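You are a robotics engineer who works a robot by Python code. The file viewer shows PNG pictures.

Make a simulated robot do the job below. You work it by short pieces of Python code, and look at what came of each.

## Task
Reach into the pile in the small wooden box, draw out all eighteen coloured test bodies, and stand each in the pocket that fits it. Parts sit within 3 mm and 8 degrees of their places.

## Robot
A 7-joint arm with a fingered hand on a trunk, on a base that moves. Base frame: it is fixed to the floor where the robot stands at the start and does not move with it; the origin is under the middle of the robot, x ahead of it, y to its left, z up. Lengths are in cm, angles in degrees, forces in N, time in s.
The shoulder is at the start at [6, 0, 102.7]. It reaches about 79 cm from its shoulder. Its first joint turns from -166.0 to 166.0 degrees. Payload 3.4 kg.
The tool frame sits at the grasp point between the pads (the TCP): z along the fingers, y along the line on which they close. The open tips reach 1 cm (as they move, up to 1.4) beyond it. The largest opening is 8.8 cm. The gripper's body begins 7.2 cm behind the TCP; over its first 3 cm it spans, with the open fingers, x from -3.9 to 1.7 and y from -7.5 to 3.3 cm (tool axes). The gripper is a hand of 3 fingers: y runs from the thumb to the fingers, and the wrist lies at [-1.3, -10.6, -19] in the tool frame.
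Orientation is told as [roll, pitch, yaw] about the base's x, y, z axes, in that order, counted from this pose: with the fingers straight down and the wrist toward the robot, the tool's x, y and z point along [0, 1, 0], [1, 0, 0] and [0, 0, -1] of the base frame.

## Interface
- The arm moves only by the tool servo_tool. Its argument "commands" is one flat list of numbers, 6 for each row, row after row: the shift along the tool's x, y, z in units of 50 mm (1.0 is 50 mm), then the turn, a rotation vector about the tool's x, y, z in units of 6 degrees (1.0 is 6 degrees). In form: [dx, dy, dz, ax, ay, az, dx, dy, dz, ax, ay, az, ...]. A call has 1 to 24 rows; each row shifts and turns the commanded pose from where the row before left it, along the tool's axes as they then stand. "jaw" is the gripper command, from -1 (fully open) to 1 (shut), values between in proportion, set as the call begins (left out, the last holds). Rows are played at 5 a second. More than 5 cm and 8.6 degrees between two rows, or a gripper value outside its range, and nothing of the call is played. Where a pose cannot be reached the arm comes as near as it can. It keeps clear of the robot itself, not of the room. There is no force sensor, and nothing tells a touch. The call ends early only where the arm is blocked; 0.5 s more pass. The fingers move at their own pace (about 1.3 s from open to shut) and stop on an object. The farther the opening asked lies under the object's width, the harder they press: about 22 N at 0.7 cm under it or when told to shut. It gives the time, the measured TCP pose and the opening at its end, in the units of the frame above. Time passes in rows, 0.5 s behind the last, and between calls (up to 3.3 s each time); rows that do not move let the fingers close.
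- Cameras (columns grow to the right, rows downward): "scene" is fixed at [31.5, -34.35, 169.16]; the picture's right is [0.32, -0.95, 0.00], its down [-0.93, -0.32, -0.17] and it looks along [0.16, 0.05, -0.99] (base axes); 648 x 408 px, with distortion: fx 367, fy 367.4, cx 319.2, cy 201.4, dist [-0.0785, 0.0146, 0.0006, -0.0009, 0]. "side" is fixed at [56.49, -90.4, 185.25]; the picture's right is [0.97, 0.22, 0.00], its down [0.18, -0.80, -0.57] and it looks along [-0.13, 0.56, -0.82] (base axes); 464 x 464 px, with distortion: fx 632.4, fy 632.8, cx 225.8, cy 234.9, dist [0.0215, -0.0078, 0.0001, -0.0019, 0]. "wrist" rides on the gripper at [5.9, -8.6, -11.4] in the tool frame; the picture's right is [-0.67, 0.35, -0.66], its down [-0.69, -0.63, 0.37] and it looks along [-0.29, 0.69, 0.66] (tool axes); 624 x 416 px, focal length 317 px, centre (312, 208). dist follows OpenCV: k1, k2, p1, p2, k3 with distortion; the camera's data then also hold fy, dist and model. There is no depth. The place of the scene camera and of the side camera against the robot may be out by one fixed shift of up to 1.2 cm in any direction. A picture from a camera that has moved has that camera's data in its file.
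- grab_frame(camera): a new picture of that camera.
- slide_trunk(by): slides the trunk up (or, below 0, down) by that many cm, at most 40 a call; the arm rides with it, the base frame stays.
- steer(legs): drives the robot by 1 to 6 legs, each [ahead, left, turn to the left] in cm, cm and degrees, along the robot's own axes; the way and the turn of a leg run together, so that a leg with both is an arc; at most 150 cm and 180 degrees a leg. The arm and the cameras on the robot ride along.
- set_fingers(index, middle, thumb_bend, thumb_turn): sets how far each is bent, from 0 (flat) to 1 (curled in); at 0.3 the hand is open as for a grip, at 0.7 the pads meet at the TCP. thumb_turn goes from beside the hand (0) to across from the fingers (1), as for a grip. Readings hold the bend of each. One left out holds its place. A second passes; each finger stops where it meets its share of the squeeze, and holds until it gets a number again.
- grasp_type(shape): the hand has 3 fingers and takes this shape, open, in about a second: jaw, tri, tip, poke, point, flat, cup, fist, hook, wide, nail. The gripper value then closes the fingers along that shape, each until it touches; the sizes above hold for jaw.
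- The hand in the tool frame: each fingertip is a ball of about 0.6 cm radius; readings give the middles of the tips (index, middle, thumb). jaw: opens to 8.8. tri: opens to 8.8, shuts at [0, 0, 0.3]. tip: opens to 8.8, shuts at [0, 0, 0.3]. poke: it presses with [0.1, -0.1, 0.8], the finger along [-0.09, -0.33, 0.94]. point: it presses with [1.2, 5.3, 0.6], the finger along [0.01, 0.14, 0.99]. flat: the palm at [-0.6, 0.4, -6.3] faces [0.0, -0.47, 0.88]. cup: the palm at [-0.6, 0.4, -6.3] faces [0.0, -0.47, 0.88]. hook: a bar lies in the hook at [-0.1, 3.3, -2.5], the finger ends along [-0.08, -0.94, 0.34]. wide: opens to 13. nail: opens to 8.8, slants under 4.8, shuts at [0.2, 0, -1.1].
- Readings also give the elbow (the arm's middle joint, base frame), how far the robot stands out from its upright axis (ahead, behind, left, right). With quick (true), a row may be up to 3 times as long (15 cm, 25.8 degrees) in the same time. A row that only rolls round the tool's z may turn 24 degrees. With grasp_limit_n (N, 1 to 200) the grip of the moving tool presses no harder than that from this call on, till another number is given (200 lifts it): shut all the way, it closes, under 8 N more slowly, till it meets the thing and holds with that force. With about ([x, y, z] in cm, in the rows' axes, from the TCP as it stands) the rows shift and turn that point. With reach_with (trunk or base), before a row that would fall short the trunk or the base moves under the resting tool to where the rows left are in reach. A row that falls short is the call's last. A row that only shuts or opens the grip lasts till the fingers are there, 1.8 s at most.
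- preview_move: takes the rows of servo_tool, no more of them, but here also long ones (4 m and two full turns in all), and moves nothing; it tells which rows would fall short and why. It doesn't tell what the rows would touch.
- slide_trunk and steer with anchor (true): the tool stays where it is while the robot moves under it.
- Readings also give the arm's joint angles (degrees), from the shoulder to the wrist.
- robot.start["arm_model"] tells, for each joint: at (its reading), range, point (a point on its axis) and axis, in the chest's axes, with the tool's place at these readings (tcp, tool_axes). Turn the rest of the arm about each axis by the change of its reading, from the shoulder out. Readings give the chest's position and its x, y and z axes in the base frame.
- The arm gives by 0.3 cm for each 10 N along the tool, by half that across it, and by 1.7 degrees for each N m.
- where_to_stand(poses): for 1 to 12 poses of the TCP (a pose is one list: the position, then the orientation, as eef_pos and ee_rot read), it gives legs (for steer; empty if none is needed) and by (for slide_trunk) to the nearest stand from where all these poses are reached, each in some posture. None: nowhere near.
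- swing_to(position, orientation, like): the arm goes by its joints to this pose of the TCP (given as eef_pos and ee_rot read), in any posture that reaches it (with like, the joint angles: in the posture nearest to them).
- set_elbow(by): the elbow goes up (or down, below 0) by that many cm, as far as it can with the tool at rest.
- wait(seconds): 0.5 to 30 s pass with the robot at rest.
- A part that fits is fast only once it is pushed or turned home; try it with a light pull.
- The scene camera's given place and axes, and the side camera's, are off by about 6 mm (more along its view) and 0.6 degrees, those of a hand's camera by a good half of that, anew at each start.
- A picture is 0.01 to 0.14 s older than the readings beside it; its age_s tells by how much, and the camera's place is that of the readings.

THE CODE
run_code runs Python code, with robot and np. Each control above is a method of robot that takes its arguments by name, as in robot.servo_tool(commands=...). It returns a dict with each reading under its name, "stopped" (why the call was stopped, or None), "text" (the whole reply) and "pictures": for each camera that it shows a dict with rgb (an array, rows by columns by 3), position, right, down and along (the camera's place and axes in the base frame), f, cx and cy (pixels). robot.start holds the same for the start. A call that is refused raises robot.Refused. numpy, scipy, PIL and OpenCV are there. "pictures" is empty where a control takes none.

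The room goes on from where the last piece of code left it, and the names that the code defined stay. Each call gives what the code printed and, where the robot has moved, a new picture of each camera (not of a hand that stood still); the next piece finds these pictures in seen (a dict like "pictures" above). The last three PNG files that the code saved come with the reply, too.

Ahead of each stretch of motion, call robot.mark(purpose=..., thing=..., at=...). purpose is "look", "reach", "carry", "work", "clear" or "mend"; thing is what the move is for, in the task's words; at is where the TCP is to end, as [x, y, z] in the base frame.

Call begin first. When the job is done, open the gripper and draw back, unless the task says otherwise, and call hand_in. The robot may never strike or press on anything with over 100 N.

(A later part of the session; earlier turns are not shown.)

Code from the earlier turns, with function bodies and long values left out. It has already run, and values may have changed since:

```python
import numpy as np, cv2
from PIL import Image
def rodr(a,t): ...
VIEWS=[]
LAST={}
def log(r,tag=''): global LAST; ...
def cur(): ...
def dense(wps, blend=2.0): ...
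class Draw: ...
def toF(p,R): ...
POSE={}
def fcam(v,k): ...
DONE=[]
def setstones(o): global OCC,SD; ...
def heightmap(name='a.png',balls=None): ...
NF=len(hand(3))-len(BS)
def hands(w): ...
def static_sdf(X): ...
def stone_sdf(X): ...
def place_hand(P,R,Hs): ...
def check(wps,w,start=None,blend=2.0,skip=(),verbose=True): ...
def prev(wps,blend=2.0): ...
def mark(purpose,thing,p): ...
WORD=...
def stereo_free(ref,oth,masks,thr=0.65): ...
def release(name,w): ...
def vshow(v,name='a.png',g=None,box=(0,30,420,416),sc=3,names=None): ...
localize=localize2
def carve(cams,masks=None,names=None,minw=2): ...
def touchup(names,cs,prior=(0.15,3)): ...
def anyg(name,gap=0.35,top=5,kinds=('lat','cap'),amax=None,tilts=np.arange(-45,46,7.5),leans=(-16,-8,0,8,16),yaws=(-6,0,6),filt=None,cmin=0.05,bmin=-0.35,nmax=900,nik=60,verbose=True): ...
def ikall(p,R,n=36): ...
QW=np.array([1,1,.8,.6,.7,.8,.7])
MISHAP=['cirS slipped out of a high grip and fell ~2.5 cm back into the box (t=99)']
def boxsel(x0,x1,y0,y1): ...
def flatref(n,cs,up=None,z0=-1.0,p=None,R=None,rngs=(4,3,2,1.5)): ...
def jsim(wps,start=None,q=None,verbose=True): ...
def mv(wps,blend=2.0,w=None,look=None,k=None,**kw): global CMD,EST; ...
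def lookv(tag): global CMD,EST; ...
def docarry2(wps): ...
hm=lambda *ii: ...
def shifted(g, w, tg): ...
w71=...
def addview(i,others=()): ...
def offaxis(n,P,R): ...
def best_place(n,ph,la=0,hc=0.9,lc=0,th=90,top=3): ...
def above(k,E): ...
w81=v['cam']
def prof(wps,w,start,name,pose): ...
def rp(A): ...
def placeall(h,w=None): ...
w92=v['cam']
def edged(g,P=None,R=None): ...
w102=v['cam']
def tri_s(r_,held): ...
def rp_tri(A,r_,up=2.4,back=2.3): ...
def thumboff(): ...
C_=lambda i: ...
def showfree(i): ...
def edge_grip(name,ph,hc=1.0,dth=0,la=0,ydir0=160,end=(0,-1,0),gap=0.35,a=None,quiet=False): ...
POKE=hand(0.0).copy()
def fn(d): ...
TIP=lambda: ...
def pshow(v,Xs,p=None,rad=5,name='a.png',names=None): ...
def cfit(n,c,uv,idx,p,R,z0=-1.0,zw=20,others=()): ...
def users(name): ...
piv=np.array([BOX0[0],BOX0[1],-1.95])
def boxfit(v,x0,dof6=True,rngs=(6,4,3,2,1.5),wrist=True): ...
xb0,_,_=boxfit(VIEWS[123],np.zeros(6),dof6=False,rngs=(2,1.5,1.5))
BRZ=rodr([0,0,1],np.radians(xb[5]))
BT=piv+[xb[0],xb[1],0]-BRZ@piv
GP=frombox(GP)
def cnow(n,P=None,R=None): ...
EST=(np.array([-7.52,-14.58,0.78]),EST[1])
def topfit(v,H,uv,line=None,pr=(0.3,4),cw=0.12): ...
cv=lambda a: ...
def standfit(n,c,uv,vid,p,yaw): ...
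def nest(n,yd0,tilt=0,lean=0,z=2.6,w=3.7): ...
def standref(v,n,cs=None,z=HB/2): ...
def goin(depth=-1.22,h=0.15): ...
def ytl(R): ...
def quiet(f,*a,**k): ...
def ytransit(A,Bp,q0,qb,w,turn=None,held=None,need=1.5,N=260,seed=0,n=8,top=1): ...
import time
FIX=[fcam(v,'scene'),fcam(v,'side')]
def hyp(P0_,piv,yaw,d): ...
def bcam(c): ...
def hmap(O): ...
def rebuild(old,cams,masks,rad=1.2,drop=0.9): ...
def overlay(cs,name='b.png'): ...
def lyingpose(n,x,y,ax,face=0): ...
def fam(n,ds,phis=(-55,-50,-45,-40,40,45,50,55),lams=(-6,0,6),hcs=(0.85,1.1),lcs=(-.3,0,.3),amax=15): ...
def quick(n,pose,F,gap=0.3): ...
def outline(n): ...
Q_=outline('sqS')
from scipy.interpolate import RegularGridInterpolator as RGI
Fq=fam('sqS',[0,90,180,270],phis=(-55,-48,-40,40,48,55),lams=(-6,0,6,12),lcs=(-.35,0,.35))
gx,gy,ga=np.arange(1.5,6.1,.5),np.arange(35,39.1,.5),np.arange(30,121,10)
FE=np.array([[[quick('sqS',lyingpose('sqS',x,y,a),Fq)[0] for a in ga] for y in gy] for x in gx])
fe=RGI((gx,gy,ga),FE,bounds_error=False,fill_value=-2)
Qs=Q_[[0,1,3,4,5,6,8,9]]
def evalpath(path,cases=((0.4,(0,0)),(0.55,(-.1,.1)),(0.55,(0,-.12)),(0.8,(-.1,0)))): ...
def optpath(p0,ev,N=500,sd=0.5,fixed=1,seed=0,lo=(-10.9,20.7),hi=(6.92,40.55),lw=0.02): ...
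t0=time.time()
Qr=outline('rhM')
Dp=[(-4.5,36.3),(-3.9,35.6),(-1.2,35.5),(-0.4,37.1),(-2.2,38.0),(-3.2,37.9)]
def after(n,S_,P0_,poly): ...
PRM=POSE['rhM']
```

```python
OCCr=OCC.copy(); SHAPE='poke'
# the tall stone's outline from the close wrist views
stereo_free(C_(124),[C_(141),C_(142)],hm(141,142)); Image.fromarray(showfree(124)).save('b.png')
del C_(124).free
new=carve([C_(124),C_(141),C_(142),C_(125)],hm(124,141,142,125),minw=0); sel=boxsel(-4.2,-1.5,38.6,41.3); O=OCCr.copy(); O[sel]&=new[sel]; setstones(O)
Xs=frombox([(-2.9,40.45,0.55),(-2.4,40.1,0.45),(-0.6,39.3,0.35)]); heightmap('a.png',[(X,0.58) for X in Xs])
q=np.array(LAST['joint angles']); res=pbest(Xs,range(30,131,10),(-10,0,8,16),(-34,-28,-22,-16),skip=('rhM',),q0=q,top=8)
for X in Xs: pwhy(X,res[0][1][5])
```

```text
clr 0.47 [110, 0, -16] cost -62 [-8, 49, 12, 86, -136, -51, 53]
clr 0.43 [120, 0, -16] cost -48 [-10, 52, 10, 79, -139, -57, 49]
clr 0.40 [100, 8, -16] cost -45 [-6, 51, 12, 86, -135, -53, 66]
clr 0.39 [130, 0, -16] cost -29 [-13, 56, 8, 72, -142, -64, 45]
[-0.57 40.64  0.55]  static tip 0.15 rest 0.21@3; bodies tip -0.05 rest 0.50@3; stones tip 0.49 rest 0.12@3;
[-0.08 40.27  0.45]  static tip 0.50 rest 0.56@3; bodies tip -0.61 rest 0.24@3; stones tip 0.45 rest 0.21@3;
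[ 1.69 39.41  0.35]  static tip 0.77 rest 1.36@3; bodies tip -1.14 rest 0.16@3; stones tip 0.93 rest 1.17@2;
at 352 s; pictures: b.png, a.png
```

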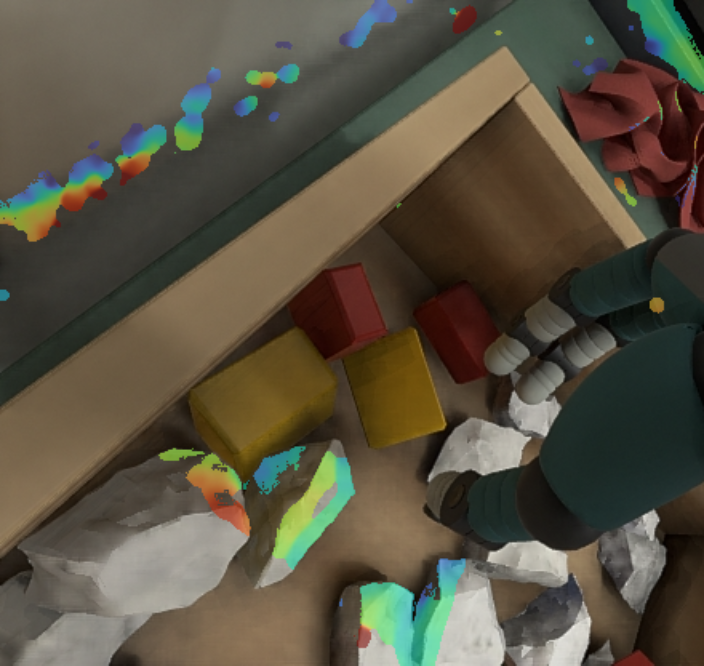

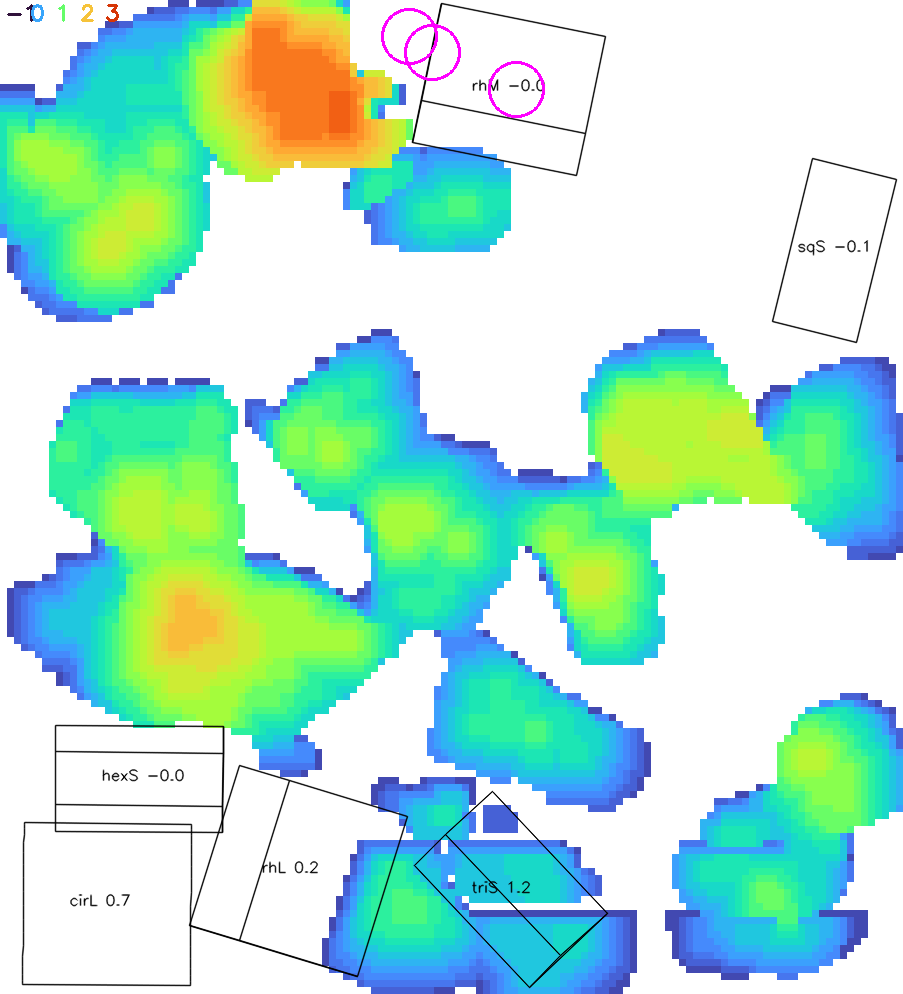

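```python
def zoom(c,P_,rad,size=520,balls=(),gain=1.4):
    u=c.proj(P_); s_=size/2/(rad*c.K[0,0]/np.linalg.norm(P_-c.p)); o=size/2-u*s_
    im=np.clip(cv2.warpAffine(c.rgb,np.array([[s_,0,o[0]],[0,s_,o[1]]]),(size,size),flags=cv2.INTER_CUBIC)*gain,0,255).astype(np.uint8)
    for X,r_,col in balls: cv2.circle(im,tuple(int(a) for a in c.proj(X)*s_+o),int(r_*c.K[0,0]/((X-c.p)@c.R[2])*s_),col,1,cv2.LINE_AA)
    return im,(lambda uv:(np.array(uv,float)-o)/s_)
Rk=Rpoke(105,(8,-16)); Y=ptip(Xs[0],Rk)+POKE[:,:3]@Rk.T; idx=[0,3,4,5]; print(tobox(Y[idx]),POKE[idx,3])
balls=[(Y[i],POKE[i,3],c_) for i,c_ in zip(idx,[(255,0,255),(0,255,255),(0,255,0),(255,255,0)])]
Z=[zoom(C_(i),frombox([-3.3,39.7,1.3]),2.6,balls=balls) for i in (124,141,142,125,123,127)]
Image.fromarray(np.vstack([np.hstack([z[0] for z in Z[:3]]),np.hstack([z[0] for z in Z[3:]])])).save('a.png')
```

```text
[[-2.9  40.45  0.55]
 [-2.79 40.31  1.95]
 [-2.4  39.52  3.85]
 [-2.53 39.78  3.21]] [0.58 0.68 0.8  0.76]
at 352 s; pictures: a.png
```

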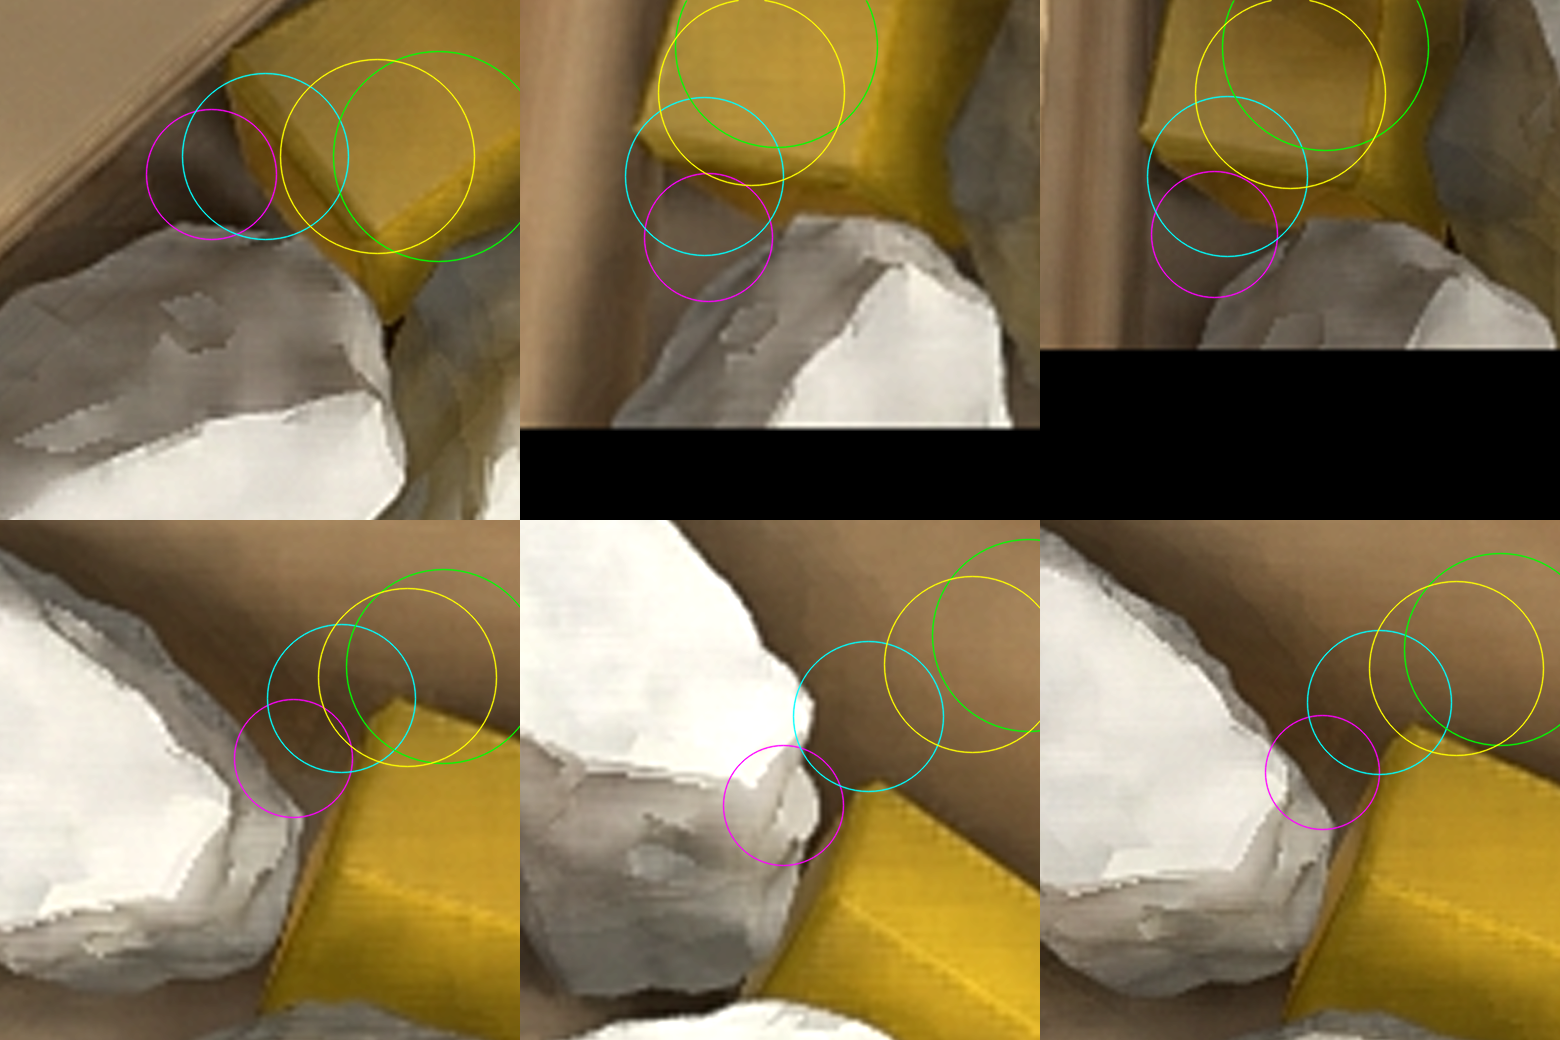

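```python
Rk=Rpoke(107,(5,-16)); Xs=frombox([(-2.92,40.45,0.55),(-2.4,40.1,0.45),(-0.6,39.3,0.35)])
Xp=frombox((-2.7,39.9,4.6)); 
for X in [Xp]+list(Xs): pwhy(X,Rk)
Pp_=ptip(Xp,Rk); qs,cq=ikall(Pp_,Rk,72); qb=qs[np.argmin(cq+0.3*np.linalg.norm((qs-np.array([-8,49,12,86,-136,-51,53]))*QW,axis=1))]; print(Pp_,ytl(Rk),qb.round())
SHAPE='jaw'; Wr=2.1
for w_ in (2.1,8.8): Hs=hands([w_]); X=place_hand(Pp_[None],Rk[None],Hs)[0]; r=Hs[0,:,3]; print(w_,(static_sdf(X)-r).min(),(stone_sdf(X[:NF])-r[:NF]).min())
p1=EST[0]+[0,0,2.6]; mid=ytransit((p1,EST[1]),(Pp_+[0,-0.5,2.5],Rk),q,qb,Wr,n=10)
wps=[(p1,EST[1],2.2)]+mid+[(Pp_,Rk,3.0)]; check(wps,Wr); print(len(dense([EST]+wps)[0])); jsim(wps); prev(wps)
```

```text
[-0.39 40.08  4.6 ]  static tip 0.70 rest 0.75@3; bodies tip 8.42 rest 3.80@68; stones tip 2.20 rest 3.48@3;
[-0.59 40.64  0.55]  static tip 0.15 rest 0.20@3; bodies tip -0.03 rest 0.46@3; stones tip 0.48 rest 0.19@3;
[-0.08 40.27  0.45]  static tip 0.50 rest 0.55@3; bodies tip -0.61 rest 0.25@3; stones tip 0.45 rest 0.33@3;
[ 1.69 39.41  0.35]  static tip 0.77 rest 0.93@39; bodies tip -1.14 rest 0.16@3; stones tip 0.93 rest 1.11@22;
[ 2.25 35.44  4.06] [106.86  -1.28  -6.17] [ -16.   45.   -1.   84. -128.  -62.   58.]
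2.1 1.3749605801613385 1.9810992272916383
8.8 -0.10996296478977452 1.1333852284262904
ytransit cost 50 [  0.2  -0.1   1.8  -1.9   5.3  13.4 -10.6   0.4] zmax 10.9 [ -17.   42.   -3.   85. -128.  -65.   60.]
{'static': '0.77@0/90 s1', 'bodies': '0.07@0/90 s0', 'stones': '1.98@89/90 s2'}
19
jsim step 5 travel [55, 27, 32, 21, 28, 31, 24] end [-9, 46, 8, 84, -135, -59, 62] margin 28 |q6|min 59 arm clr 2.0 elbow [-18.  15.  39.]
every row is in reach
at 352 s; pictures: scene, wrist, side
```

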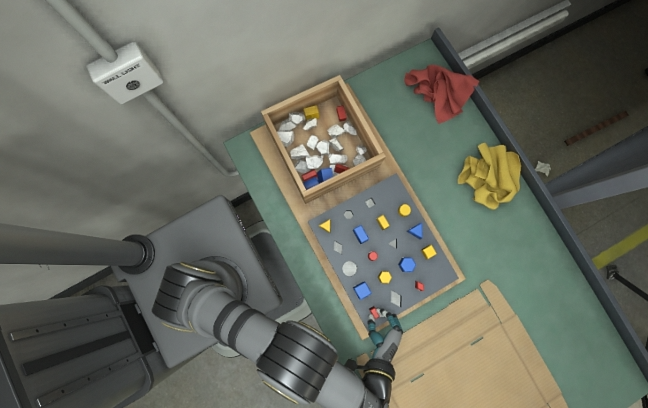

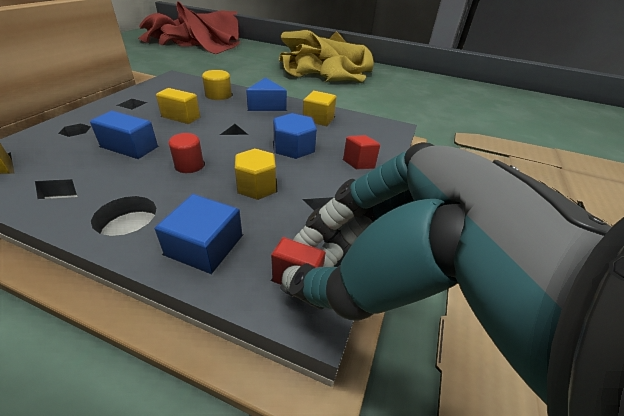

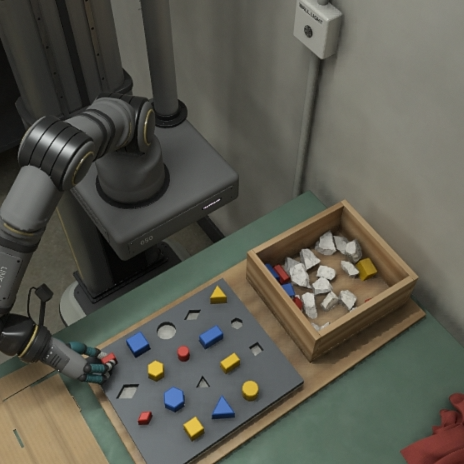

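```python
Wr=2.5; Xp=frombox((-2.6,39.35,4.7)); Pp_=ptip(Xp,Rk); wps[-2]=(Pp_+[0,-0.2,2.5],Rk); wps[-1]=(Pp_,Rk,3.0); check(wps,Wr)
release('recS',Wr); TARGET='rhM'; mark('reach',WORD['rhM'],ptip(Xs[0],Rk)); r=mv(wps)
r=log(robot.grasp_type(shape='point')); SHAPE='poke'; print(r['stopped'],r['fingertips']); GOOD=['sqS','rhL','triS','hexS','rhM']; TARGET=None
v=lookv('pre push rhM'); print(tobox(TIP())); pshow(v,Xs,rad=4)
```

```text
{'static': '0.78@0/90 s1', 'bodies': '0.27@0/90 s0', 'stones': '1.74@89/90 s2'}
open 2.42 353.8
rows 18 t 358.4 at [ 2.35 35.13  4.06] err [ 0.02  0.24 -0.11] deg 0.43 w 2.45 q [-10, 46, 6, 84, -134, -61, 61]
None [[1.15, 5.38, 0.06], [-0.79, -0.67, -4.6], [1.49, 2.72, -2.29]]
loc n=24/47 F [ 2.67 34.74  4.1 ] vs reading [ 0.36 -0.19 -0.05] sd [0.04 0.07 0.02]
view 147 true-est [ 0.34 -0.15 -0.06] true-CMD [ 0.31 -0.23 -0.02]
[-2.29 39.35  4.6 ]
at 360 s; pictures: scene, wrist, side, a.png
```

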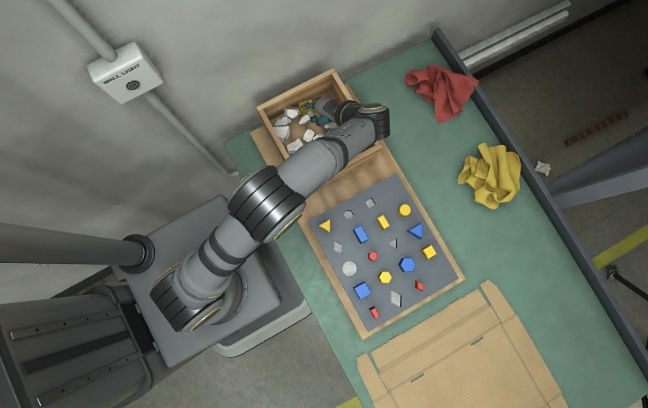

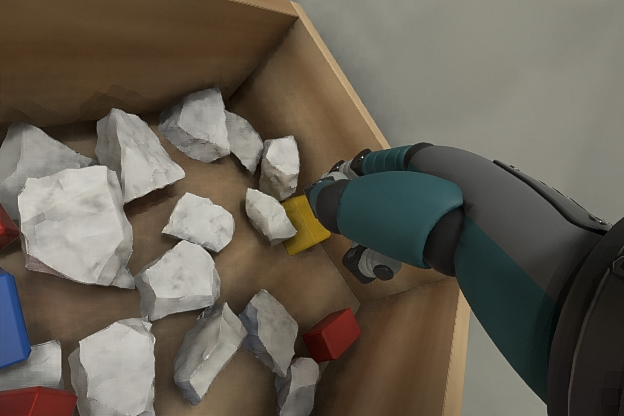

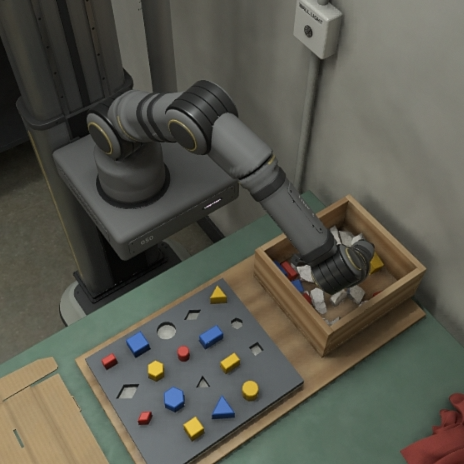

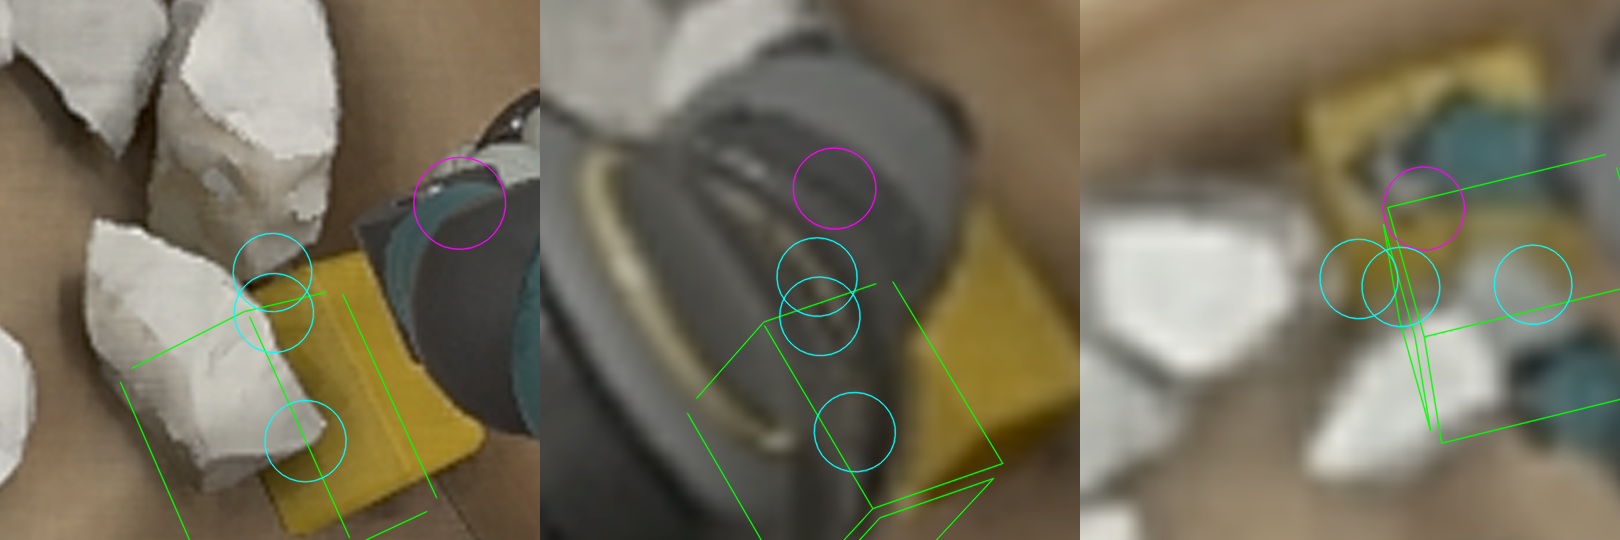

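```python
u=VIEWS[146]; xb1,_,_=boxfit(u,np.array([2,.1,0,0,0,-2.]),dof6=False,rngs=(2,1.5,1.5),wrist=False)
for x0 in ([2,2.5,0,0,0,-2],[1.5,2,0,0,0,0],[1.5,3,0,0,0,-4]): xb2,Xb,cams=boxfit(v,np.array(x0,float),rngs=(5,4,3,2,1.5,1.5))
d=Draw(fcam(v,'side'),(230,180,440,370),4,1.1); im=d.im
for p_ in (fcam(v,'side').proj(Xb)+0.5-[230,180])*4: cv2.circle(im,(int(p_[0]),int(p_[1])),1,(0,255,0),-1)
Image.fromarray(im).save('a.png')
SHAPE='jaw'; P_,R_=dense([u['F']]+wps); Hs=hands(np.full(len(P_),2.5)); X=place_hand(P_,R_,Hs); c=static_sdf(X)-Hs[...,3]; SHAPE='poke'
for k in range(len(P_)): print(k,P_[k],ytl(R_[k]).round(),'%.2f'%c[k].min(),c[k].argmin(),X[k,c[k].argmin()])
```

```text
[ 2.    0.2   0.    0.    0.   -2.05] [(284, 288), (284, 288)]
[ 1.95  2.22 -0.02  0.11  0.1   0.31] [(184, 242), (253, 259), (65, 71)]
[ 1.95  2.22 -0.02  0.11  0.1   0.31] [(184, 242), (253, 259), (65, 71)]
[ 1.95  2.22 -0.02  0.11  0.1   0.31] [(184, 242), (253, 259), (65, 71)]
0 [ -9.67 -12.23   1.85] [ 4. 41. -4.] 0.57 1 [ -7.72 -12.69   1.15]
1 [ -9.67 -12.23   2.88] [ 4. 41. -4.] 1.60 1 [ -7.72 -12.69   2.18]
2 [ -9.39 -11.68   4.54] [ 6. 41. -5.] 3.29 1 [ -7.41 -12.07   3.87]
3 [-8.52 -9.95  5.08] [15. 40. -7.] 3.80 68 [-17.81 -25.04  17.73]
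4 [-7.38 -7.41  5.9 ] [ 24.  39. -10.] 3.80 68 [-15.11 -23.59  18.25]
5 [-6.24 -4.58  6.86] [ 32.  38. -12.] 3.80 68 [-12.37 -21.61  18.97]
6 [-5.12 -1.5   7.89] [ 40.  37. -14.] 3.80 68 [ -9.55 -19.14  19.88]
7 [-4.    1.97  8.96] [ 48.  35. -15.] 3.80 68 [ -6.56 -16.    21.  ]
8 [-3.05  5.29  9.8 ] [ 56.  33. -16.] 3.80 68 [ -3.93 -12.67  22.08]
9 [-2.21  8.61 10.42] [ 62.  30. -16.] 3.80 68 [-1.55 -9.08 23.11]
10 [-1.42 12.1  10.83] [ 69.  27. -15.] 3.80 68 [ 0.67 -5.06 24.07]
11 [-0.77 15.41 10.89] [ 75.  23. -15.] 3.26 1 [ 0.61 17.02 10.74]
12 [-0.13 18.9  10.69] [ 81.  19. -14.] 2.52 2 [-0.68 17.2   9.99]
13 [ 0.42 22.26 10.21] [ 87.  15. -12.] 1.47 2 [ 0.11 20.49  9.54]
14 [ 0.93 25.63  9.45] [ 92.  11. -11.] 3.13 20 [ 1.03 23.42  9.56]
15 [ 1.46 29.18  8.49] [98.  6. -9.] 3.80 68 [ 6.41 16.25 25.31]
16 [ 1.99 32.5   7.4 ] [103.   2.  -7.] 5.16 12 [ 2.34 36.2  10.61]
17 [ 2.33 34.75  5.55] [107.  -1.  -6.] 2.26 12 [ 2.28 38.48  8.74]
18 [ 2.33 34.89  4.16] [107.  -1.  -6.] 1.84 12 [ 2.28 38.62  7.35]
at 360 s; pictures: a.png
```

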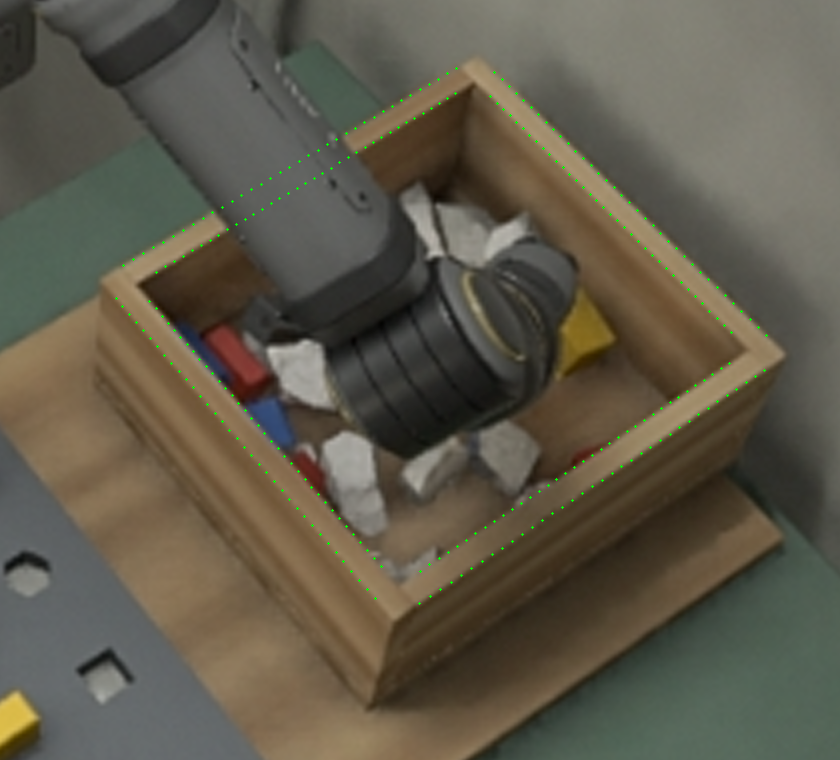

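```python
MISHAP.append('box pushed another 2 cm toward the wall, probably by the fingers during a change of hand shape (3 cm from start in all)')
def boxmoved(x,upto):
    global BRZ,BT,GP
    R2=rodr([0,0,1],np.radians(x[5])); T2=piv+[x[0],x[1],0]-R2@piv; dR=R2@BRZ.T; dT=T2-dR@BT; f=lambda X:np.asarray(X)@dR.T+dT; BRZ,BT=R2,T2; GP=f(GP)
    for n in POSE:
        if n not in DONE: POSE[n]=(f(POSE[n][0]),dR@POSE[n][1])
    ids=set()
    for c in [VIEWS[i]['cam'] for i in range(upto) if 'cam' in VIEWS[i]]+list(FIX)+[w71,w81,w92,w102]:
        if id(c) in ids or not hasattr(c,'R'): continue
        ids.add(id(c)); c.R=c.R@dR.T; c.p=f(c.p)
        if getattr(c,'poses',None): c.poses={n:(f(p_),dR@R_) for n,(p_,R_) in c.poses.items()}
xb2,_,_=boxfit(v,xb2,dof6=False,rngs=(2,1.5,1.5)); boxmoved(xb2-xb0,147)
v['cmd']=toF(*cur()); localize(v); EST=v['F']; CMD=Pp_.copy()+[0.02,0.1,-0.05]; print(EST[0]-Pp_)
Xs=frombox([(-2.92,40.45,0.55),(-2.4,40.1,0.45),(-0.6,39.3,0.35)]); LEFT=[n for n in POSE if n not in DONE]
vshow(v,'b.png',names=LEFT,box=(0,0,480,416),sc=2.6); touchup(['rhM','sqS','rhL','triS'],[v['cam'],C_(125),C_(141),fcam(v,'scene'),fcam(v,'side')],prior=(0.1,2)); print(tobox(TIP())); pshow(v,Xs,rad=4)
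```

```text
[ 1.98  2.19 -0.02  0.11  0.1   0.33] [(185, 241), (252, 259), (60, 70)]
loc n=98/126 F [ 2.4  34.96  4.13] vs reading [ 0.09  0.04 -0.01] sd [0.03 0.05 0.02]
[ 0.07  0.08 -0.03]
rhM [ 0.01  0.02 -0.02] 1.2 [(59, 141), (167, 205), (151, 205), (13, 205)] zmin -1.08
sqS [-0.02  0.01  0.04] 1.6 [(107, 195), (41, 189), (39, 133), (0, 193)] zmin -1.00
rhL [ 0.02 -0.03  0.08] 1.7 [(21, 29), (0, 0), (0, 90), (0, 239)] zmin -0.98
triS [-0.03 -0.03 -0.06] 0.7 [(28, 34), (0, 0), (0, 202), (0, 194)] zmin 0.32
[-2.21 37.57  4.64]
at 360 s; pictures: b.png, a.png
```

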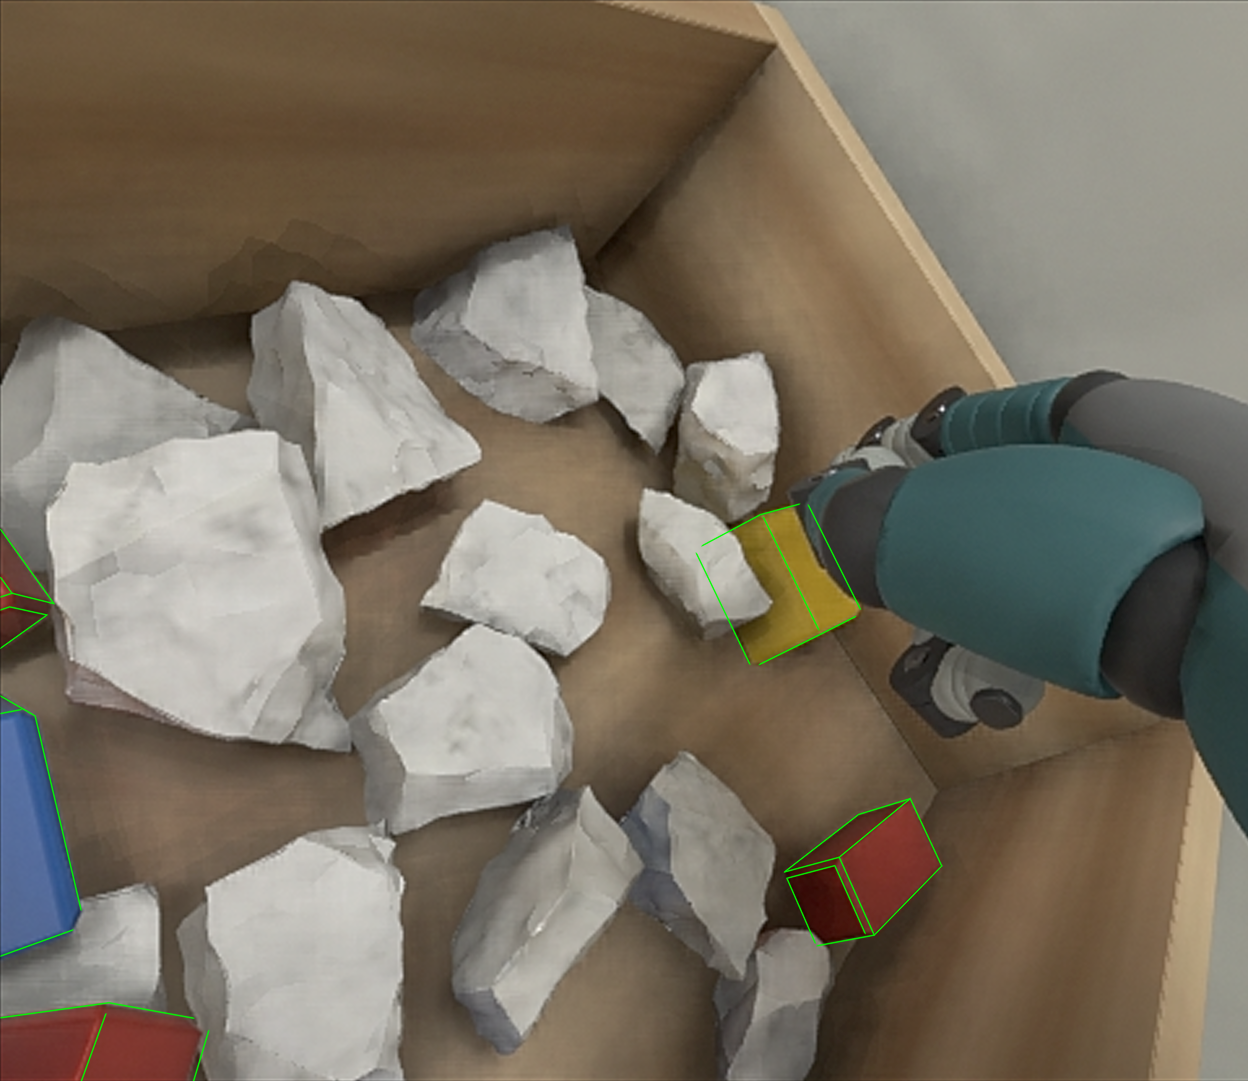

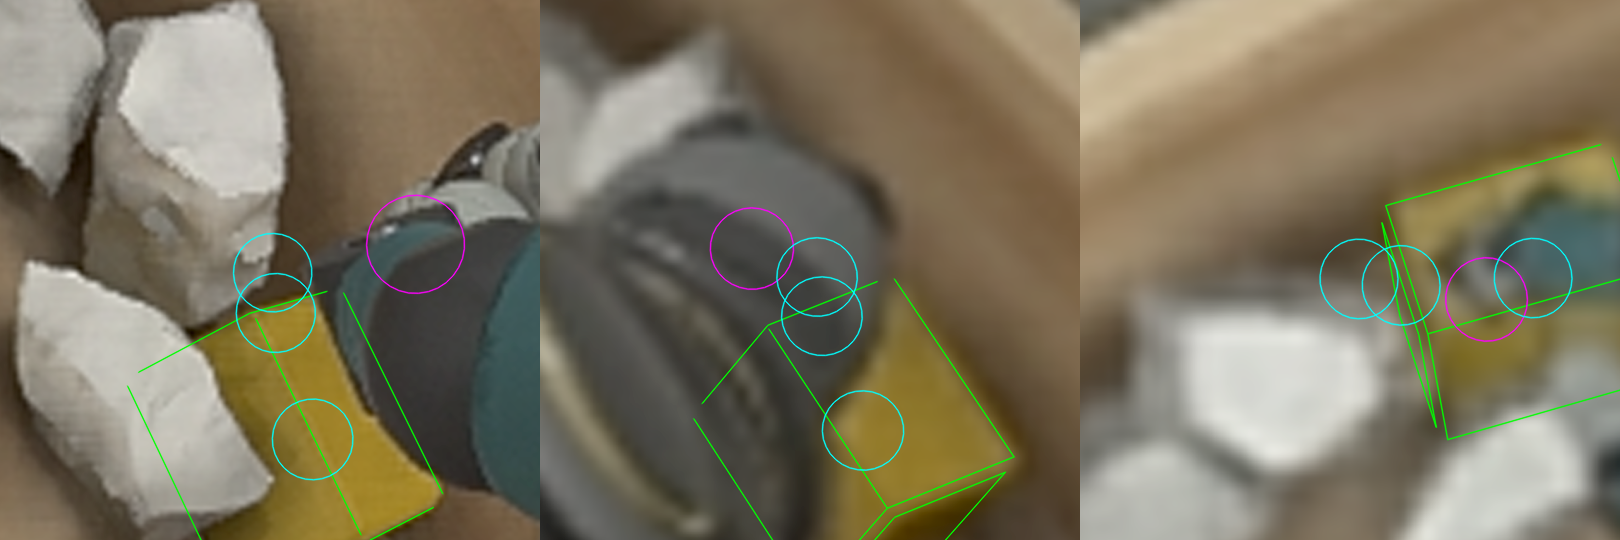

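```python
Xa=frombox((-2.9,40.35,1.9)); Xm=frombox((-2.6,39.7,3.6))
for X in [Xm,Xa]+list(Xs): pwhy(X,Rk)
wps=[(ptip(Xm,Rk),Rk,2.0),(ptip(Xa,Rk),Rk,1.3)]; check(wps,0); jsim(wps)
mark('reach',WORD['rhM'],ptip(Xs[0],Rk)); v=mv(wps,blend=1.0,look='at rhM'); print(tobox(TIP())); pshow(v,Xs[:1],rad=3)
```

```text
[-0.69 41.86  3.6 ]  static tip 0.90 rest 0.95@3; bodies tip 2.11 rest 3.80@68; stones tip 1.22 rest 2.52@3;
[-0.99 42.51  1.9 ]  static tip 0.25 rest 0.30@3; bodies tip 0.52 rest 1.74@3; stones tip 0.31 rest 0.87@3;
[-1.01 42.61  0.55]  static tip 0.15 rest 0.20@3; bodies tip -0.02 rest 0.46@3; stones tip 0.48 rest 0.18@3;
[-0.49 42.27  0.45]  static tip 0.50 rest 0.55@3; bodies tip -0.60 rest 0.25@3; stones tip 0.45 rest 0.33@3;
[ 1.31 41.47  0.35]  static tip 0.77 rest 1.18@39; bodies tip -1.12 rest 0.18@3; stones tip 0.93 rest 1.13@2;
{'static': '0.25@19/20 s0', 'bodies': '0.52@19/20 s0', 'stones': '0.31@19/20 s0'}
jsim step 2 travel [3, 4, 2, 1, 2, 5, 2] end [-13, 49, 7, 84, -132, -56, 60] margin 30 |q6|min 56 arm clr 2.0 elbow [-17.  17.  38.]
rows 4 t 361.5 at [ 1.68 37.93  1.35] err [ 0.03  0.06 -0.01] deg 0.15 w 8.04 q [-12, 50, 9, 83, -134, -55, 61]
loc n=80/98 F [ 1.69 37.85  1.38] vs reading [ 0.05 -0.03  0.01] sd [0.03 0.04 0.02]
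view 148 true-est [ 0.04 -0.02  0.01] true-CMD [ 0.05 -0.03  0.02]
[-2.83 40.41  1.93]
at 362 s; pictures: scene, wrist, side, a.png
```

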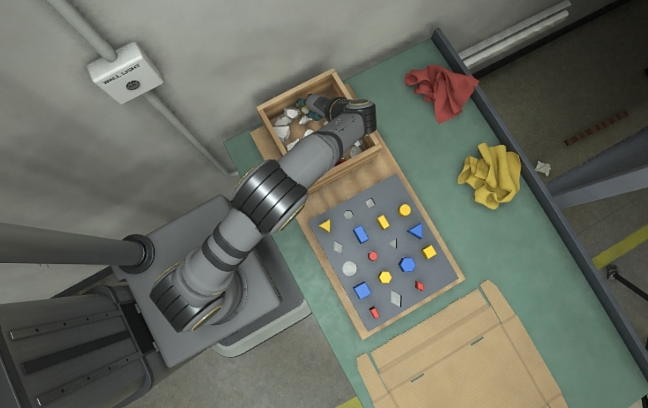

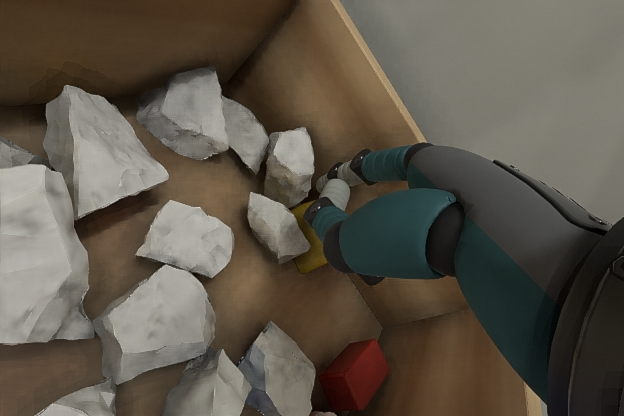

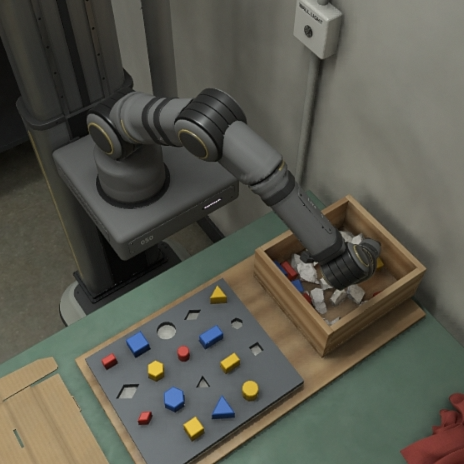

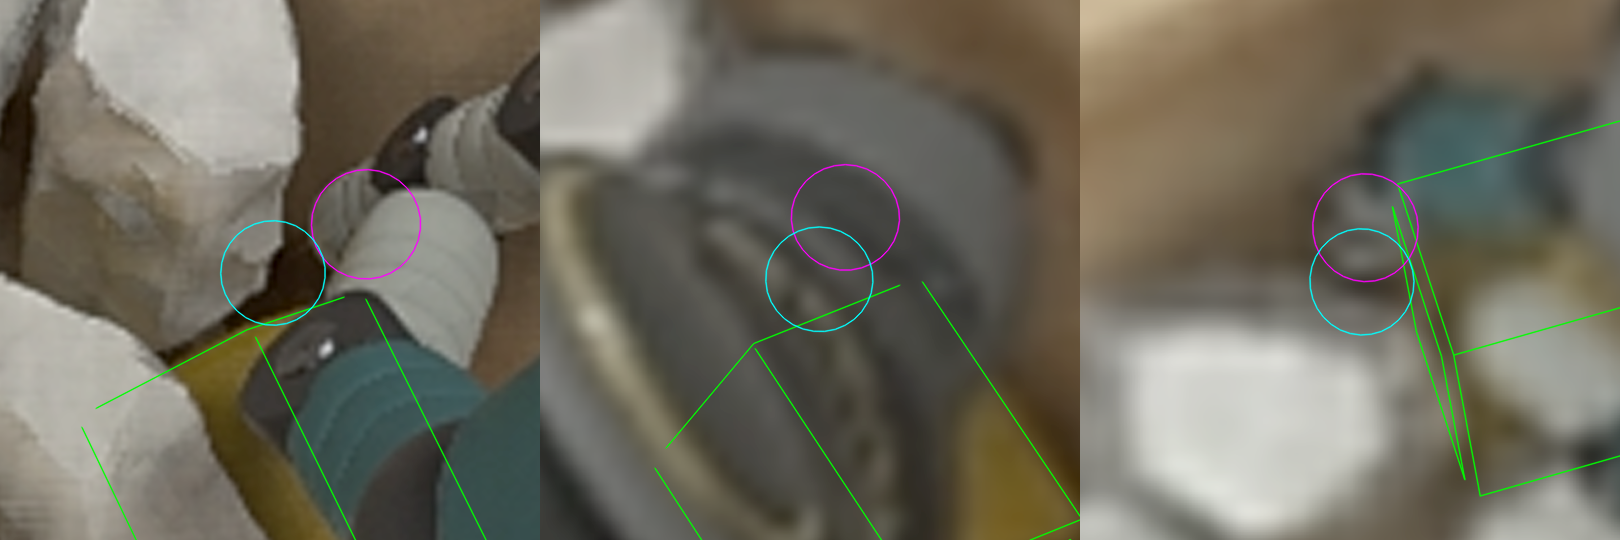

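```python
X0=frombox((-2.98,40.44,0.6)); r=mv([(ptip(X0,Rk),Rk,0.6)],blend=0.3); e=toF(*cur())[0]-ptip(X0,Rk); print(e,r['fingertips'][0])
if e[2]<0.25:
    mark('work',WORD['rhM'],ptip(Xs[2],Rk)); GOOD=[n for n in GOOD if n!='rhM']
    v=mv([(ptip(X,Rk),Rk,0.7) for X in Xs[1:]],blend=0.4,look='push rhM'); print(tobox(TIP())); pshow(v,Xs[2:],rad=5)
```

```text
rows 3 t 362.6 at [ 1.56 37.92  0.05] err [-0.01 -0.04 -0.01] deg 0.09 w 8.04 q [-12, 52, 9, 83, -133, -54, 60]
[-0.01 -0.04 -0.01] [1.12, 5.31, 0.0]
rows 4 t 363.8 at [ 3.97 36.66 -0.12] err [ 0.02 -0.17  0.06] deg 0.15 w 8.04 q [-11, 56, 7, 76, -134, -58, 60]
loc n=25/42 F [ 3.93 36.63 -0.22] vs reading [ 0.04 -0.04 -0.03] sd [0.07 0.11 0.03]
view 149 true-est [-0.02 -0.2  -0.04] true-CMD [-0.   -0.22 -0.03]
[-0.55 39.21  0.25]
at 364 s; pictures: scene, wrist, side, a.png
```

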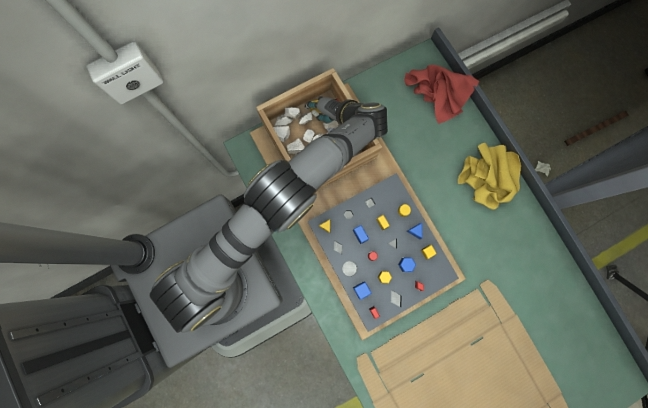

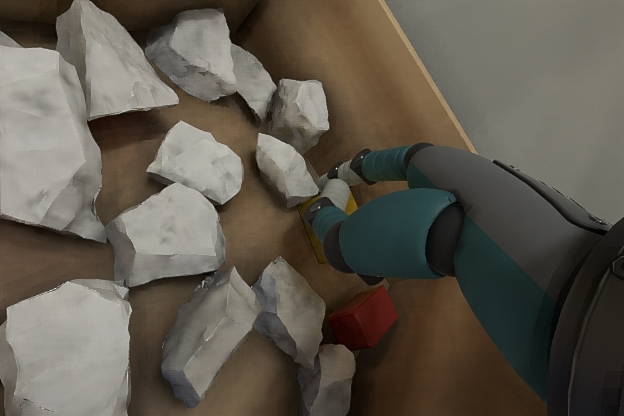

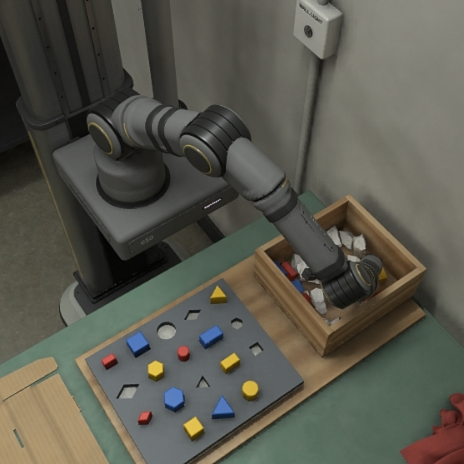

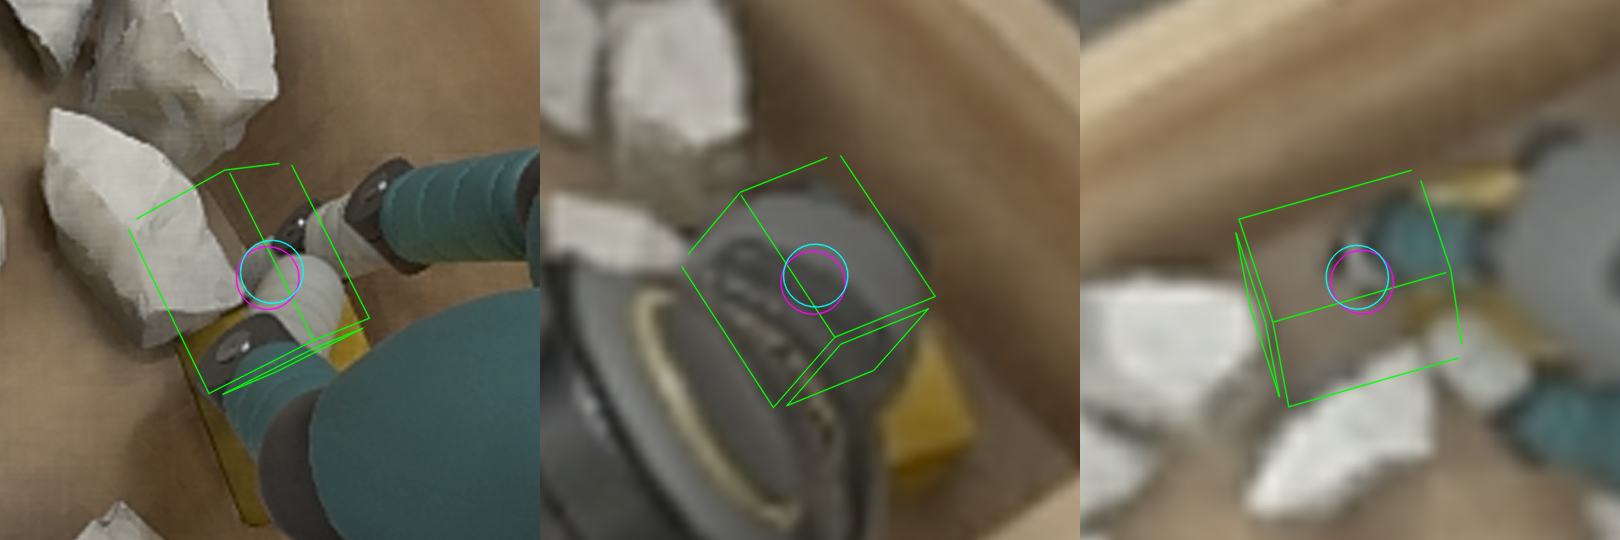

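```python
cs=[v['cam'],fcam(v,'side'),fcam(v,'scene')]; PRM=POSE['rhM']; c0=tobox(PRM[0])[:2]; best=[]
for x,y,a in ((1.4,38.0,-21),(1.5,38.4,-12),(1.3,37.8,-28),(1.6,38.6,-5)):
    POSE['rhM']=hyp(PRM,c0,a+11.4,np.array([x,y])-c0); flatref('rhM',cs); best.append(POSE['rhM']); print(tobox(POSE['rhM'][0]))
POSE['rhM']=best[1]; pshow(v,[POSE['rhM'][0]],rad=4)
```

```text
rhM [ 3.53 40.37 -0.05] moved [0.21 0.19 0.02] axis [ 0.94 -0.33 -0.  ] [(32, 205), (46, 205), (0, 205)]
[ 1.61 38.19 -0.05]
rhM [ 3.53 40.37 -0.05] moved [ 0.11 -0.21  0.02] axis [ 0.94 -0.33 -0.  ] [(32, 205), (46, 205), (0, 205)]
[ 1.61 38.19 -0.05]
rhM [ 3.53 40.37 -0.05] moved [0.31 0.39 0.02] axis [ 0.94 -0.33 -0.  ] [(32, 205), (46, 205), (0, 205)]
[ 1.61 38.19 -0.05]
rhM [ 3.53 40.37 -0.05] moved [ 0.01 -0.41  0.02] axis [ 0.94 -0.33 -0.  ] [(32, 205), (46, 205), (0, 205)]
[ 1.61 38.19 -0.05]
at 364 s; pictures: a.png
```

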